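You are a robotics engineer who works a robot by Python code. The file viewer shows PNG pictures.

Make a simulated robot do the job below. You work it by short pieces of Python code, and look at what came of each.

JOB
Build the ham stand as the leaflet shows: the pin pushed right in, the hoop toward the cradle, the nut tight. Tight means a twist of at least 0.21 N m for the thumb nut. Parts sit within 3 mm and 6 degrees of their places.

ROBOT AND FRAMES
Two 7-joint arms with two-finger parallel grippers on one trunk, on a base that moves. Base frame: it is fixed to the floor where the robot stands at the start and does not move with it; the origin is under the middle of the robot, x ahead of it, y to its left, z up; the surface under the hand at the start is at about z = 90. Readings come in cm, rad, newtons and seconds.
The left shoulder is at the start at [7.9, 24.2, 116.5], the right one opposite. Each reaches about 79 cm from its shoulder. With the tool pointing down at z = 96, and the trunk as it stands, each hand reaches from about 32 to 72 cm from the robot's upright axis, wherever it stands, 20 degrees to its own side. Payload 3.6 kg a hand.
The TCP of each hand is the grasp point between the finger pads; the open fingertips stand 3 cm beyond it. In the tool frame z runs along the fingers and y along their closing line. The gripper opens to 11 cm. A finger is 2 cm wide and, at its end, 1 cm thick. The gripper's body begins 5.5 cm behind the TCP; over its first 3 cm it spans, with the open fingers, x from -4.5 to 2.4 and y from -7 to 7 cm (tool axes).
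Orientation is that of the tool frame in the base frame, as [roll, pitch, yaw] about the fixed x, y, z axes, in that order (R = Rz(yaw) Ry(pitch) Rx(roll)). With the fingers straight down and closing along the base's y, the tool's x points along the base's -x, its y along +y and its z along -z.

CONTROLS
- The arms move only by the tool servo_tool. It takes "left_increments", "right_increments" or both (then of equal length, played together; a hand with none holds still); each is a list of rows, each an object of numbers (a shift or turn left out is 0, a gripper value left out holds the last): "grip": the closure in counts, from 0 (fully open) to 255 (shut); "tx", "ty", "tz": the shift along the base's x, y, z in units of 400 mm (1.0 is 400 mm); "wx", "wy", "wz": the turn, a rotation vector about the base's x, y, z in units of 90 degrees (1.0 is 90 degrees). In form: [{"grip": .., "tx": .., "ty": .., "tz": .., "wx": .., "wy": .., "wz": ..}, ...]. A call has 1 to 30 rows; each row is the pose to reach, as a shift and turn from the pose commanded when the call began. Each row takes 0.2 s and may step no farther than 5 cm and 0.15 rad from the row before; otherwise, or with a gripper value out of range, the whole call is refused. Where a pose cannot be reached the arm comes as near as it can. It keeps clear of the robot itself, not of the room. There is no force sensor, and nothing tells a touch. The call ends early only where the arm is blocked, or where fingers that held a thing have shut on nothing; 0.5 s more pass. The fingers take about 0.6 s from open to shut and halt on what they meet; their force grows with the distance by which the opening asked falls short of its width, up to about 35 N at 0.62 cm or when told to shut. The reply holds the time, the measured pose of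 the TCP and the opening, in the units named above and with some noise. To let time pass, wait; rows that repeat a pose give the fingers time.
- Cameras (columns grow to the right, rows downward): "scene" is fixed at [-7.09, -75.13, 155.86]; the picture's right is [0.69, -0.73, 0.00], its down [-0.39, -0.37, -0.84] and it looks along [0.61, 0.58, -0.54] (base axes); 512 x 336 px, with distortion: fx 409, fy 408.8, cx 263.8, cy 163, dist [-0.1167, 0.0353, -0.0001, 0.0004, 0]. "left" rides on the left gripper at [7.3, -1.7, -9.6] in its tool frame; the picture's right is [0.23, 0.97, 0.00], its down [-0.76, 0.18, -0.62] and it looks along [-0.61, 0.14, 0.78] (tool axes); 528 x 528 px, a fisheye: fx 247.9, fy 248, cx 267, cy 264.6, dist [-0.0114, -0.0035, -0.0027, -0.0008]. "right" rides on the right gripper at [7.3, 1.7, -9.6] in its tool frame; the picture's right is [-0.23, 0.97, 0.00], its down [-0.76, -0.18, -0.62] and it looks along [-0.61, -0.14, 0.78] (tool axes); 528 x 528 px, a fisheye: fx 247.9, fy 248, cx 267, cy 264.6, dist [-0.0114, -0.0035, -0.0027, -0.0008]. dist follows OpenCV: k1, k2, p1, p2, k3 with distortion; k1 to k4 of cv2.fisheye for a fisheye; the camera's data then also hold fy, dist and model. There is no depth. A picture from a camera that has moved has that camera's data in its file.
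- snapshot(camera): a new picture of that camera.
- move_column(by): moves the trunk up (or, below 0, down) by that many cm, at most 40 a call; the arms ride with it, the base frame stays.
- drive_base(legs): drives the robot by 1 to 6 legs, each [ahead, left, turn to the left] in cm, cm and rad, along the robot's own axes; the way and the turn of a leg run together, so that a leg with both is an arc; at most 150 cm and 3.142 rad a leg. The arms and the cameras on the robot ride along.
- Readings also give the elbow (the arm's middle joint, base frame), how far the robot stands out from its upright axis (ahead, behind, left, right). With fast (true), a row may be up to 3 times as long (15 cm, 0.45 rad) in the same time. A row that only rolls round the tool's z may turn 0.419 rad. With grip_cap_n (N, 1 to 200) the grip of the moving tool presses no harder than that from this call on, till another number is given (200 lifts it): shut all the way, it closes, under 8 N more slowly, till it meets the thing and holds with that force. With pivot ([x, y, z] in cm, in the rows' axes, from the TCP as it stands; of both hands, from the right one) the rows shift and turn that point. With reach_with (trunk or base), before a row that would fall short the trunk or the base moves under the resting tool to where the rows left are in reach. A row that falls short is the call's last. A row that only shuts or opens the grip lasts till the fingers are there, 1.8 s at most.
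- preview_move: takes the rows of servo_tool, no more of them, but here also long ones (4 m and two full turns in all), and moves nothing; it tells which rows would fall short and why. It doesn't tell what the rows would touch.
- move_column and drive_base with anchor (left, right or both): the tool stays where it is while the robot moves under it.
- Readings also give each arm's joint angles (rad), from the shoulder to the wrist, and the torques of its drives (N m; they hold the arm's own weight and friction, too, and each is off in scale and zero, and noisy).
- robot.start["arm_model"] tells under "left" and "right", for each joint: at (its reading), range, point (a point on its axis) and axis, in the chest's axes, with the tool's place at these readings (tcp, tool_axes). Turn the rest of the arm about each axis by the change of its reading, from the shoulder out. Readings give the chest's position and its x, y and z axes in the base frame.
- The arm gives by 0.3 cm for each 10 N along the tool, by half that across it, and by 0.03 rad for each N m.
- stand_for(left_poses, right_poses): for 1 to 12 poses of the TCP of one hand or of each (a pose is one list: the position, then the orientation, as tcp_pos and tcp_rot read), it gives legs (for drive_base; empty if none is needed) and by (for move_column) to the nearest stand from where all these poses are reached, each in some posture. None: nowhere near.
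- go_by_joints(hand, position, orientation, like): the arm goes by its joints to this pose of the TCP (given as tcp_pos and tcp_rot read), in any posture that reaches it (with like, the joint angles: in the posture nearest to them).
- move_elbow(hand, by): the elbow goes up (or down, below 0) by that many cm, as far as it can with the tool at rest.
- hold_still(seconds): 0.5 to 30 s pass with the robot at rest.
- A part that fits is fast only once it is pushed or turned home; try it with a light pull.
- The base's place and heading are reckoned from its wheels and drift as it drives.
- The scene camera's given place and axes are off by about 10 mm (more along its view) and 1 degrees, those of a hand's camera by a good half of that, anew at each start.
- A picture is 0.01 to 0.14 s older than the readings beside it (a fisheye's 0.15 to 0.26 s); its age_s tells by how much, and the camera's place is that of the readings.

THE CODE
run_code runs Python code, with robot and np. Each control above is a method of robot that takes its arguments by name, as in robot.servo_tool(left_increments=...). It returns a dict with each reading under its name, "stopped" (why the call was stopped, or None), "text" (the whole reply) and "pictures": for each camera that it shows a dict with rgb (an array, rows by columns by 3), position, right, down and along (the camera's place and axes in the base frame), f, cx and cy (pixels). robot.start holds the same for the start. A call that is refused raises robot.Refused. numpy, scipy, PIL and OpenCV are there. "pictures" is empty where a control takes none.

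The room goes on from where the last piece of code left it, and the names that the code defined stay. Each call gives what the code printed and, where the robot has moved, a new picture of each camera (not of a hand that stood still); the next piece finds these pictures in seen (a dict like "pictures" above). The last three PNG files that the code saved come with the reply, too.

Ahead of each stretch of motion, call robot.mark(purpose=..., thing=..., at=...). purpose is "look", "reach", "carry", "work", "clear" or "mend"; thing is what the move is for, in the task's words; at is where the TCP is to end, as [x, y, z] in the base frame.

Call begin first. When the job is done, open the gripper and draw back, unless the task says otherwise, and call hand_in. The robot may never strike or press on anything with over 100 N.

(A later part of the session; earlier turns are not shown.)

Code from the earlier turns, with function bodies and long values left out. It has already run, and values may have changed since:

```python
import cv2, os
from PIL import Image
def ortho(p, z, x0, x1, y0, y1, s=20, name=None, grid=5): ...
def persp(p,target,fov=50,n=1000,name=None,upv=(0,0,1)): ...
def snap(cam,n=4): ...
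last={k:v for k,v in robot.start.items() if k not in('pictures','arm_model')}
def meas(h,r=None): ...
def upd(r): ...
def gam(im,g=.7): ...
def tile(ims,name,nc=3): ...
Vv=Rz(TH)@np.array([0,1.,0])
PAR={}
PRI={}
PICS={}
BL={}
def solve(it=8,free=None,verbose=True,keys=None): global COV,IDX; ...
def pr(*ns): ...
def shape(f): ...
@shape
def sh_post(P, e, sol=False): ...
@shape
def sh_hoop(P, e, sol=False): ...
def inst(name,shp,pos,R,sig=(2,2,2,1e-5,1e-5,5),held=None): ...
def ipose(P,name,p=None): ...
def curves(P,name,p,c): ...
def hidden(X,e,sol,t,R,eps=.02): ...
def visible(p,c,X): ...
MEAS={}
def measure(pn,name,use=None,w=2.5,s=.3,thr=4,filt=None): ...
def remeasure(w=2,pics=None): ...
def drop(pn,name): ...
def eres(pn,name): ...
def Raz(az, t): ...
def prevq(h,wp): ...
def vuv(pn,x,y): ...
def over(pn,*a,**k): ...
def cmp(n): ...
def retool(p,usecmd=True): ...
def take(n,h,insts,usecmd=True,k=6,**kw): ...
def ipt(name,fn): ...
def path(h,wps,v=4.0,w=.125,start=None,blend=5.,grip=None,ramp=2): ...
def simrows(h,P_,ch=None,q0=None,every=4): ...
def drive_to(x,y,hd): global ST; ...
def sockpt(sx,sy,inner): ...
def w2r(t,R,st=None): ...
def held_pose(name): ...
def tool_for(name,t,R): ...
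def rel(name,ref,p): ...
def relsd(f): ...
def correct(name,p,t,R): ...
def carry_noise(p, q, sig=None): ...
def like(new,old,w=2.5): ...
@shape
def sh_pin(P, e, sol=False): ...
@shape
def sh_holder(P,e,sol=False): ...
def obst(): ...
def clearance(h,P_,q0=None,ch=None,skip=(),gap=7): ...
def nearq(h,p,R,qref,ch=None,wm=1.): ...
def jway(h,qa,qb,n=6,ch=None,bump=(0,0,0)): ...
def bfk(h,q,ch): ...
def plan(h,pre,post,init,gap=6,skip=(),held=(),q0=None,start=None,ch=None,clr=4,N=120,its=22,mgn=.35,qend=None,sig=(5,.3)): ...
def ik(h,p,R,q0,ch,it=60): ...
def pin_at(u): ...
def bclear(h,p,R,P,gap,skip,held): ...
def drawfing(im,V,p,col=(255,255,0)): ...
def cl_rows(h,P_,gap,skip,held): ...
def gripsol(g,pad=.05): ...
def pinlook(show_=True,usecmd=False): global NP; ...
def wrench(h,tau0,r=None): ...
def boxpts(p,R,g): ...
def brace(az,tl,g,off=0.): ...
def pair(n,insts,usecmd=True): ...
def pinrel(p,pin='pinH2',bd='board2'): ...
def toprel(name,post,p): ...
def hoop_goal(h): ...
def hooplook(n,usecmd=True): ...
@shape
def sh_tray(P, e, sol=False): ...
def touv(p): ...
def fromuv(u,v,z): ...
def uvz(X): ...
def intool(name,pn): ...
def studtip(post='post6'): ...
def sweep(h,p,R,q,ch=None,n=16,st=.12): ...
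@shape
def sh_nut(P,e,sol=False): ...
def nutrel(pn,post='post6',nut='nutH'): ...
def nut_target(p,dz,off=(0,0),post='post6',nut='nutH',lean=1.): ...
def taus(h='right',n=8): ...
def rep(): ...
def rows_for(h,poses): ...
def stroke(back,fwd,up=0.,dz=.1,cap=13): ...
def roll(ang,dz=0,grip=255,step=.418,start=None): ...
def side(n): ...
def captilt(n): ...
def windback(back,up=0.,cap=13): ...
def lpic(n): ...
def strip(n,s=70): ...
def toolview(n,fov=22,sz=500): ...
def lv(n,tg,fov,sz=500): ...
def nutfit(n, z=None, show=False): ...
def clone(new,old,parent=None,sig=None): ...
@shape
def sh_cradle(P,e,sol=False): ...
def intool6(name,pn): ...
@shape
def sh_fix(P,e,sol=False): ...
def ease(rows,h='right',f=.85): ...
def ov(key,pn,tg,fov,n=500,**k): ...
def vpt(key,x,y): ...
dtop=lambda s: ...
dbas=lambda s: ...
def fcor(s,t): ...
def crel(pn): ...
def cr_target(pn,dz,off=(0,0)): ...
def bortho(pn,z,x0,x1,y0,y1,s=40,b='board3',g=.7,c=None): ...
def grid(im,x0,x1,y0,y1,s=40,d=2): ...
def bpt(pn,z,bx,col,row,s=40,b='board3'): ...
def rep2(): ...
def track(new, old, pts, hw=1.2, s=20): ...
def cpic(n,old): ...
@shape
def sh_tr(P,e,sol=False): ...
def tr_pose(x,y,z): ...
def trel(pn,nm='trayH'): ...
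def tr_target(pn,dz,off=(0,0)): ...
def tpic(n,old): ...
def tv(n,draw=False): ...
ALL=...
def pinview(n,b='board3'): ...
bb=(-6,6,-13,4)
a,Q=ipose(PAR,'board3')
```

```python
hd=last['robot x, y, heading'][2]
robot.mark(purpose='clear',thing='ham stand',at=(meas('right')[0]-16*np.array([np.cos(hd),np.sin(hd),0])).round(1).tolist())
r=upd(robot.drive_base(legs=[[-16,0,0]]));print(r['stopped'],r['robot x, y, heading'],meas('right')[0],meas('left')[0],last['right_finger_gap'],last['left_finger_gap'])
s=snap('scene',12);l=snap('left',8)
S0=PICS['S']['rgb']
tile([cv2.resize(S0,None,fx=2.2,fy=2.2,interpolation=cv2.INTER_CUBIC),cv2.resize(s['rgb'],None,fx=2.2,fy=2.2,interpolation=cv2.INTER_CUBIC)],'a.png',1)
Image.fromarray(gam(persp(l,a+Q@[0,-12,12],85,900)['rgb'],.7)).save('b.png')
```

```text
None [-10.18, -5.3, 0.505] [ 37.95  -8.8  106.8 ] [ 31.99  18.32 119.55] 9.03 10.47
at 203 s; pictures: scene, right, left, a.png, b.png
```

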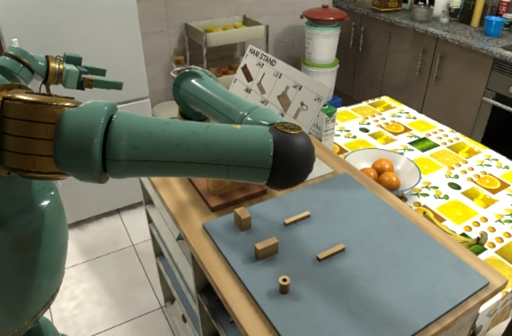

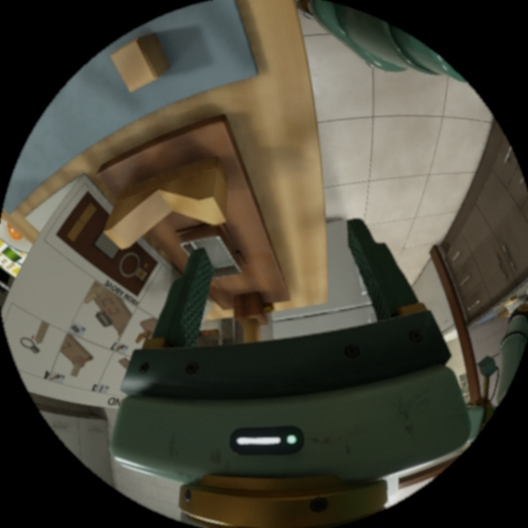

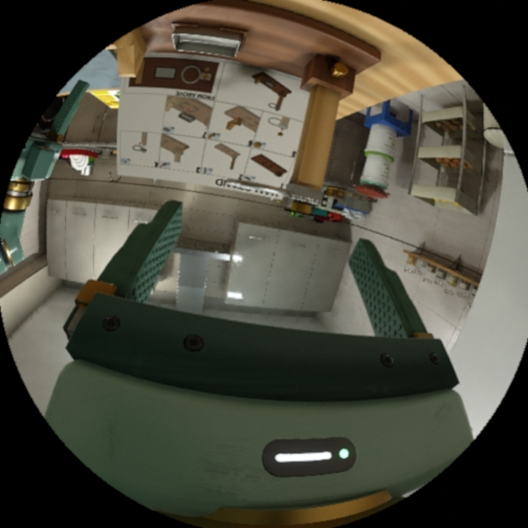

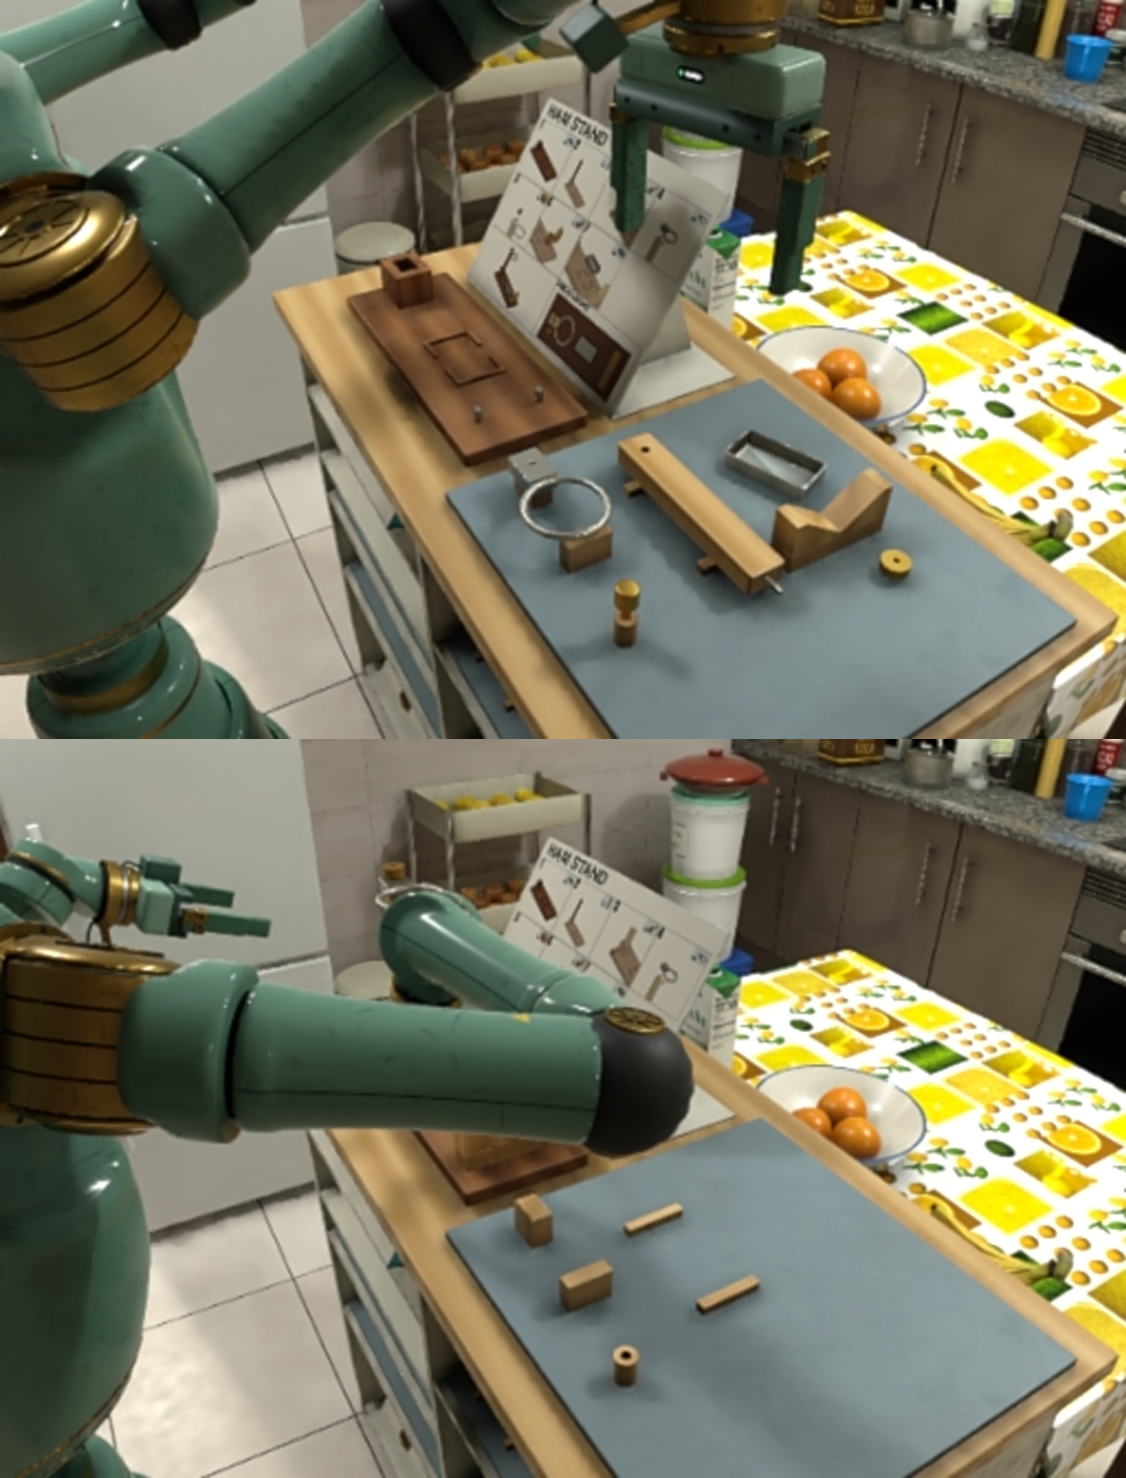

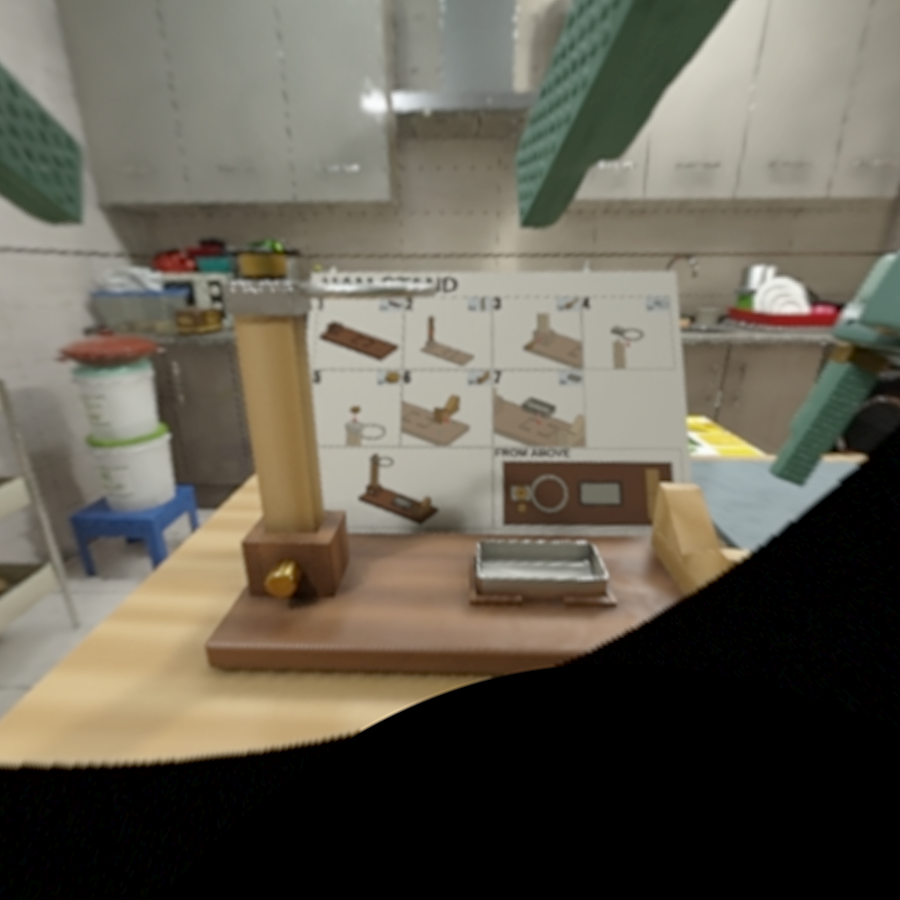

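```python
rr=snap('right',12)
tile([gam(persp(rr,a+Q@[-2,-32.4,2],42,700)['rgb'],.6),gam(persp(l,a+Q@[0,-19.5,1],24,700)['rgb'],.7)],'a.png',2)
```

```text
at 203 s; pictures: a.png
```

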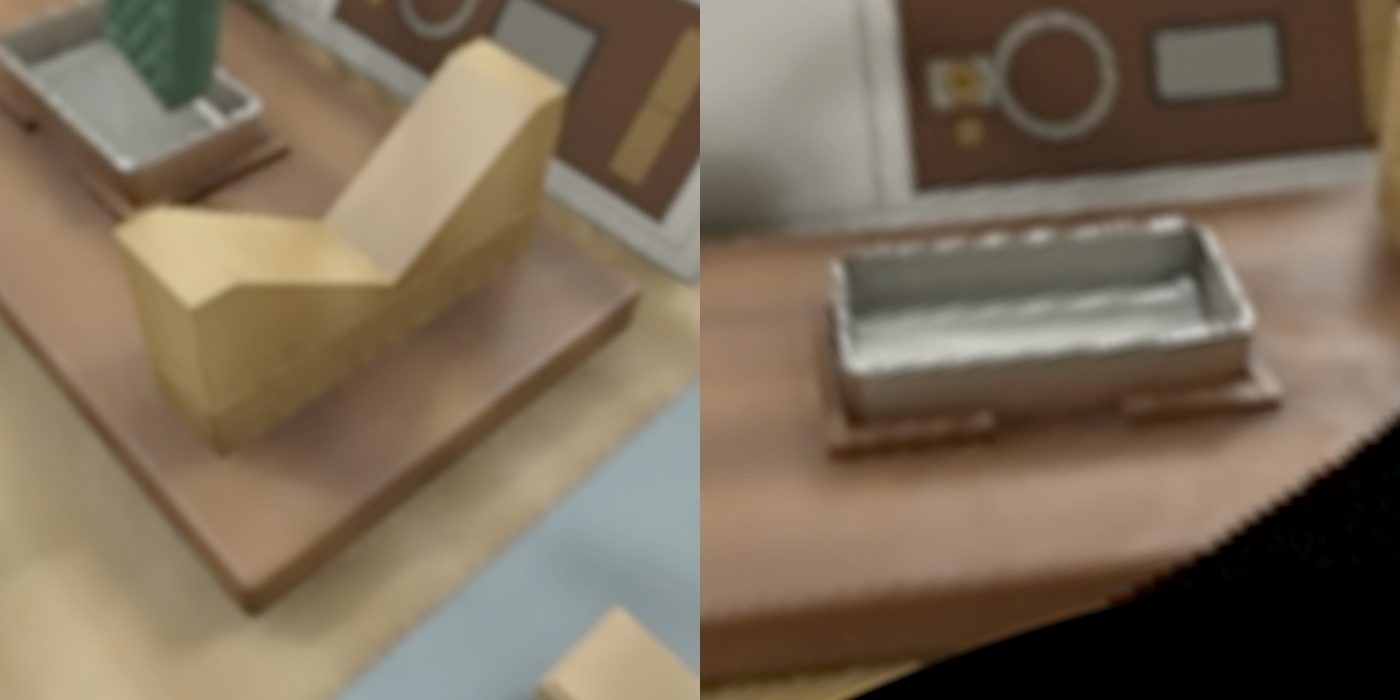

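Request:
hand_in()

```text
Handed in.
```

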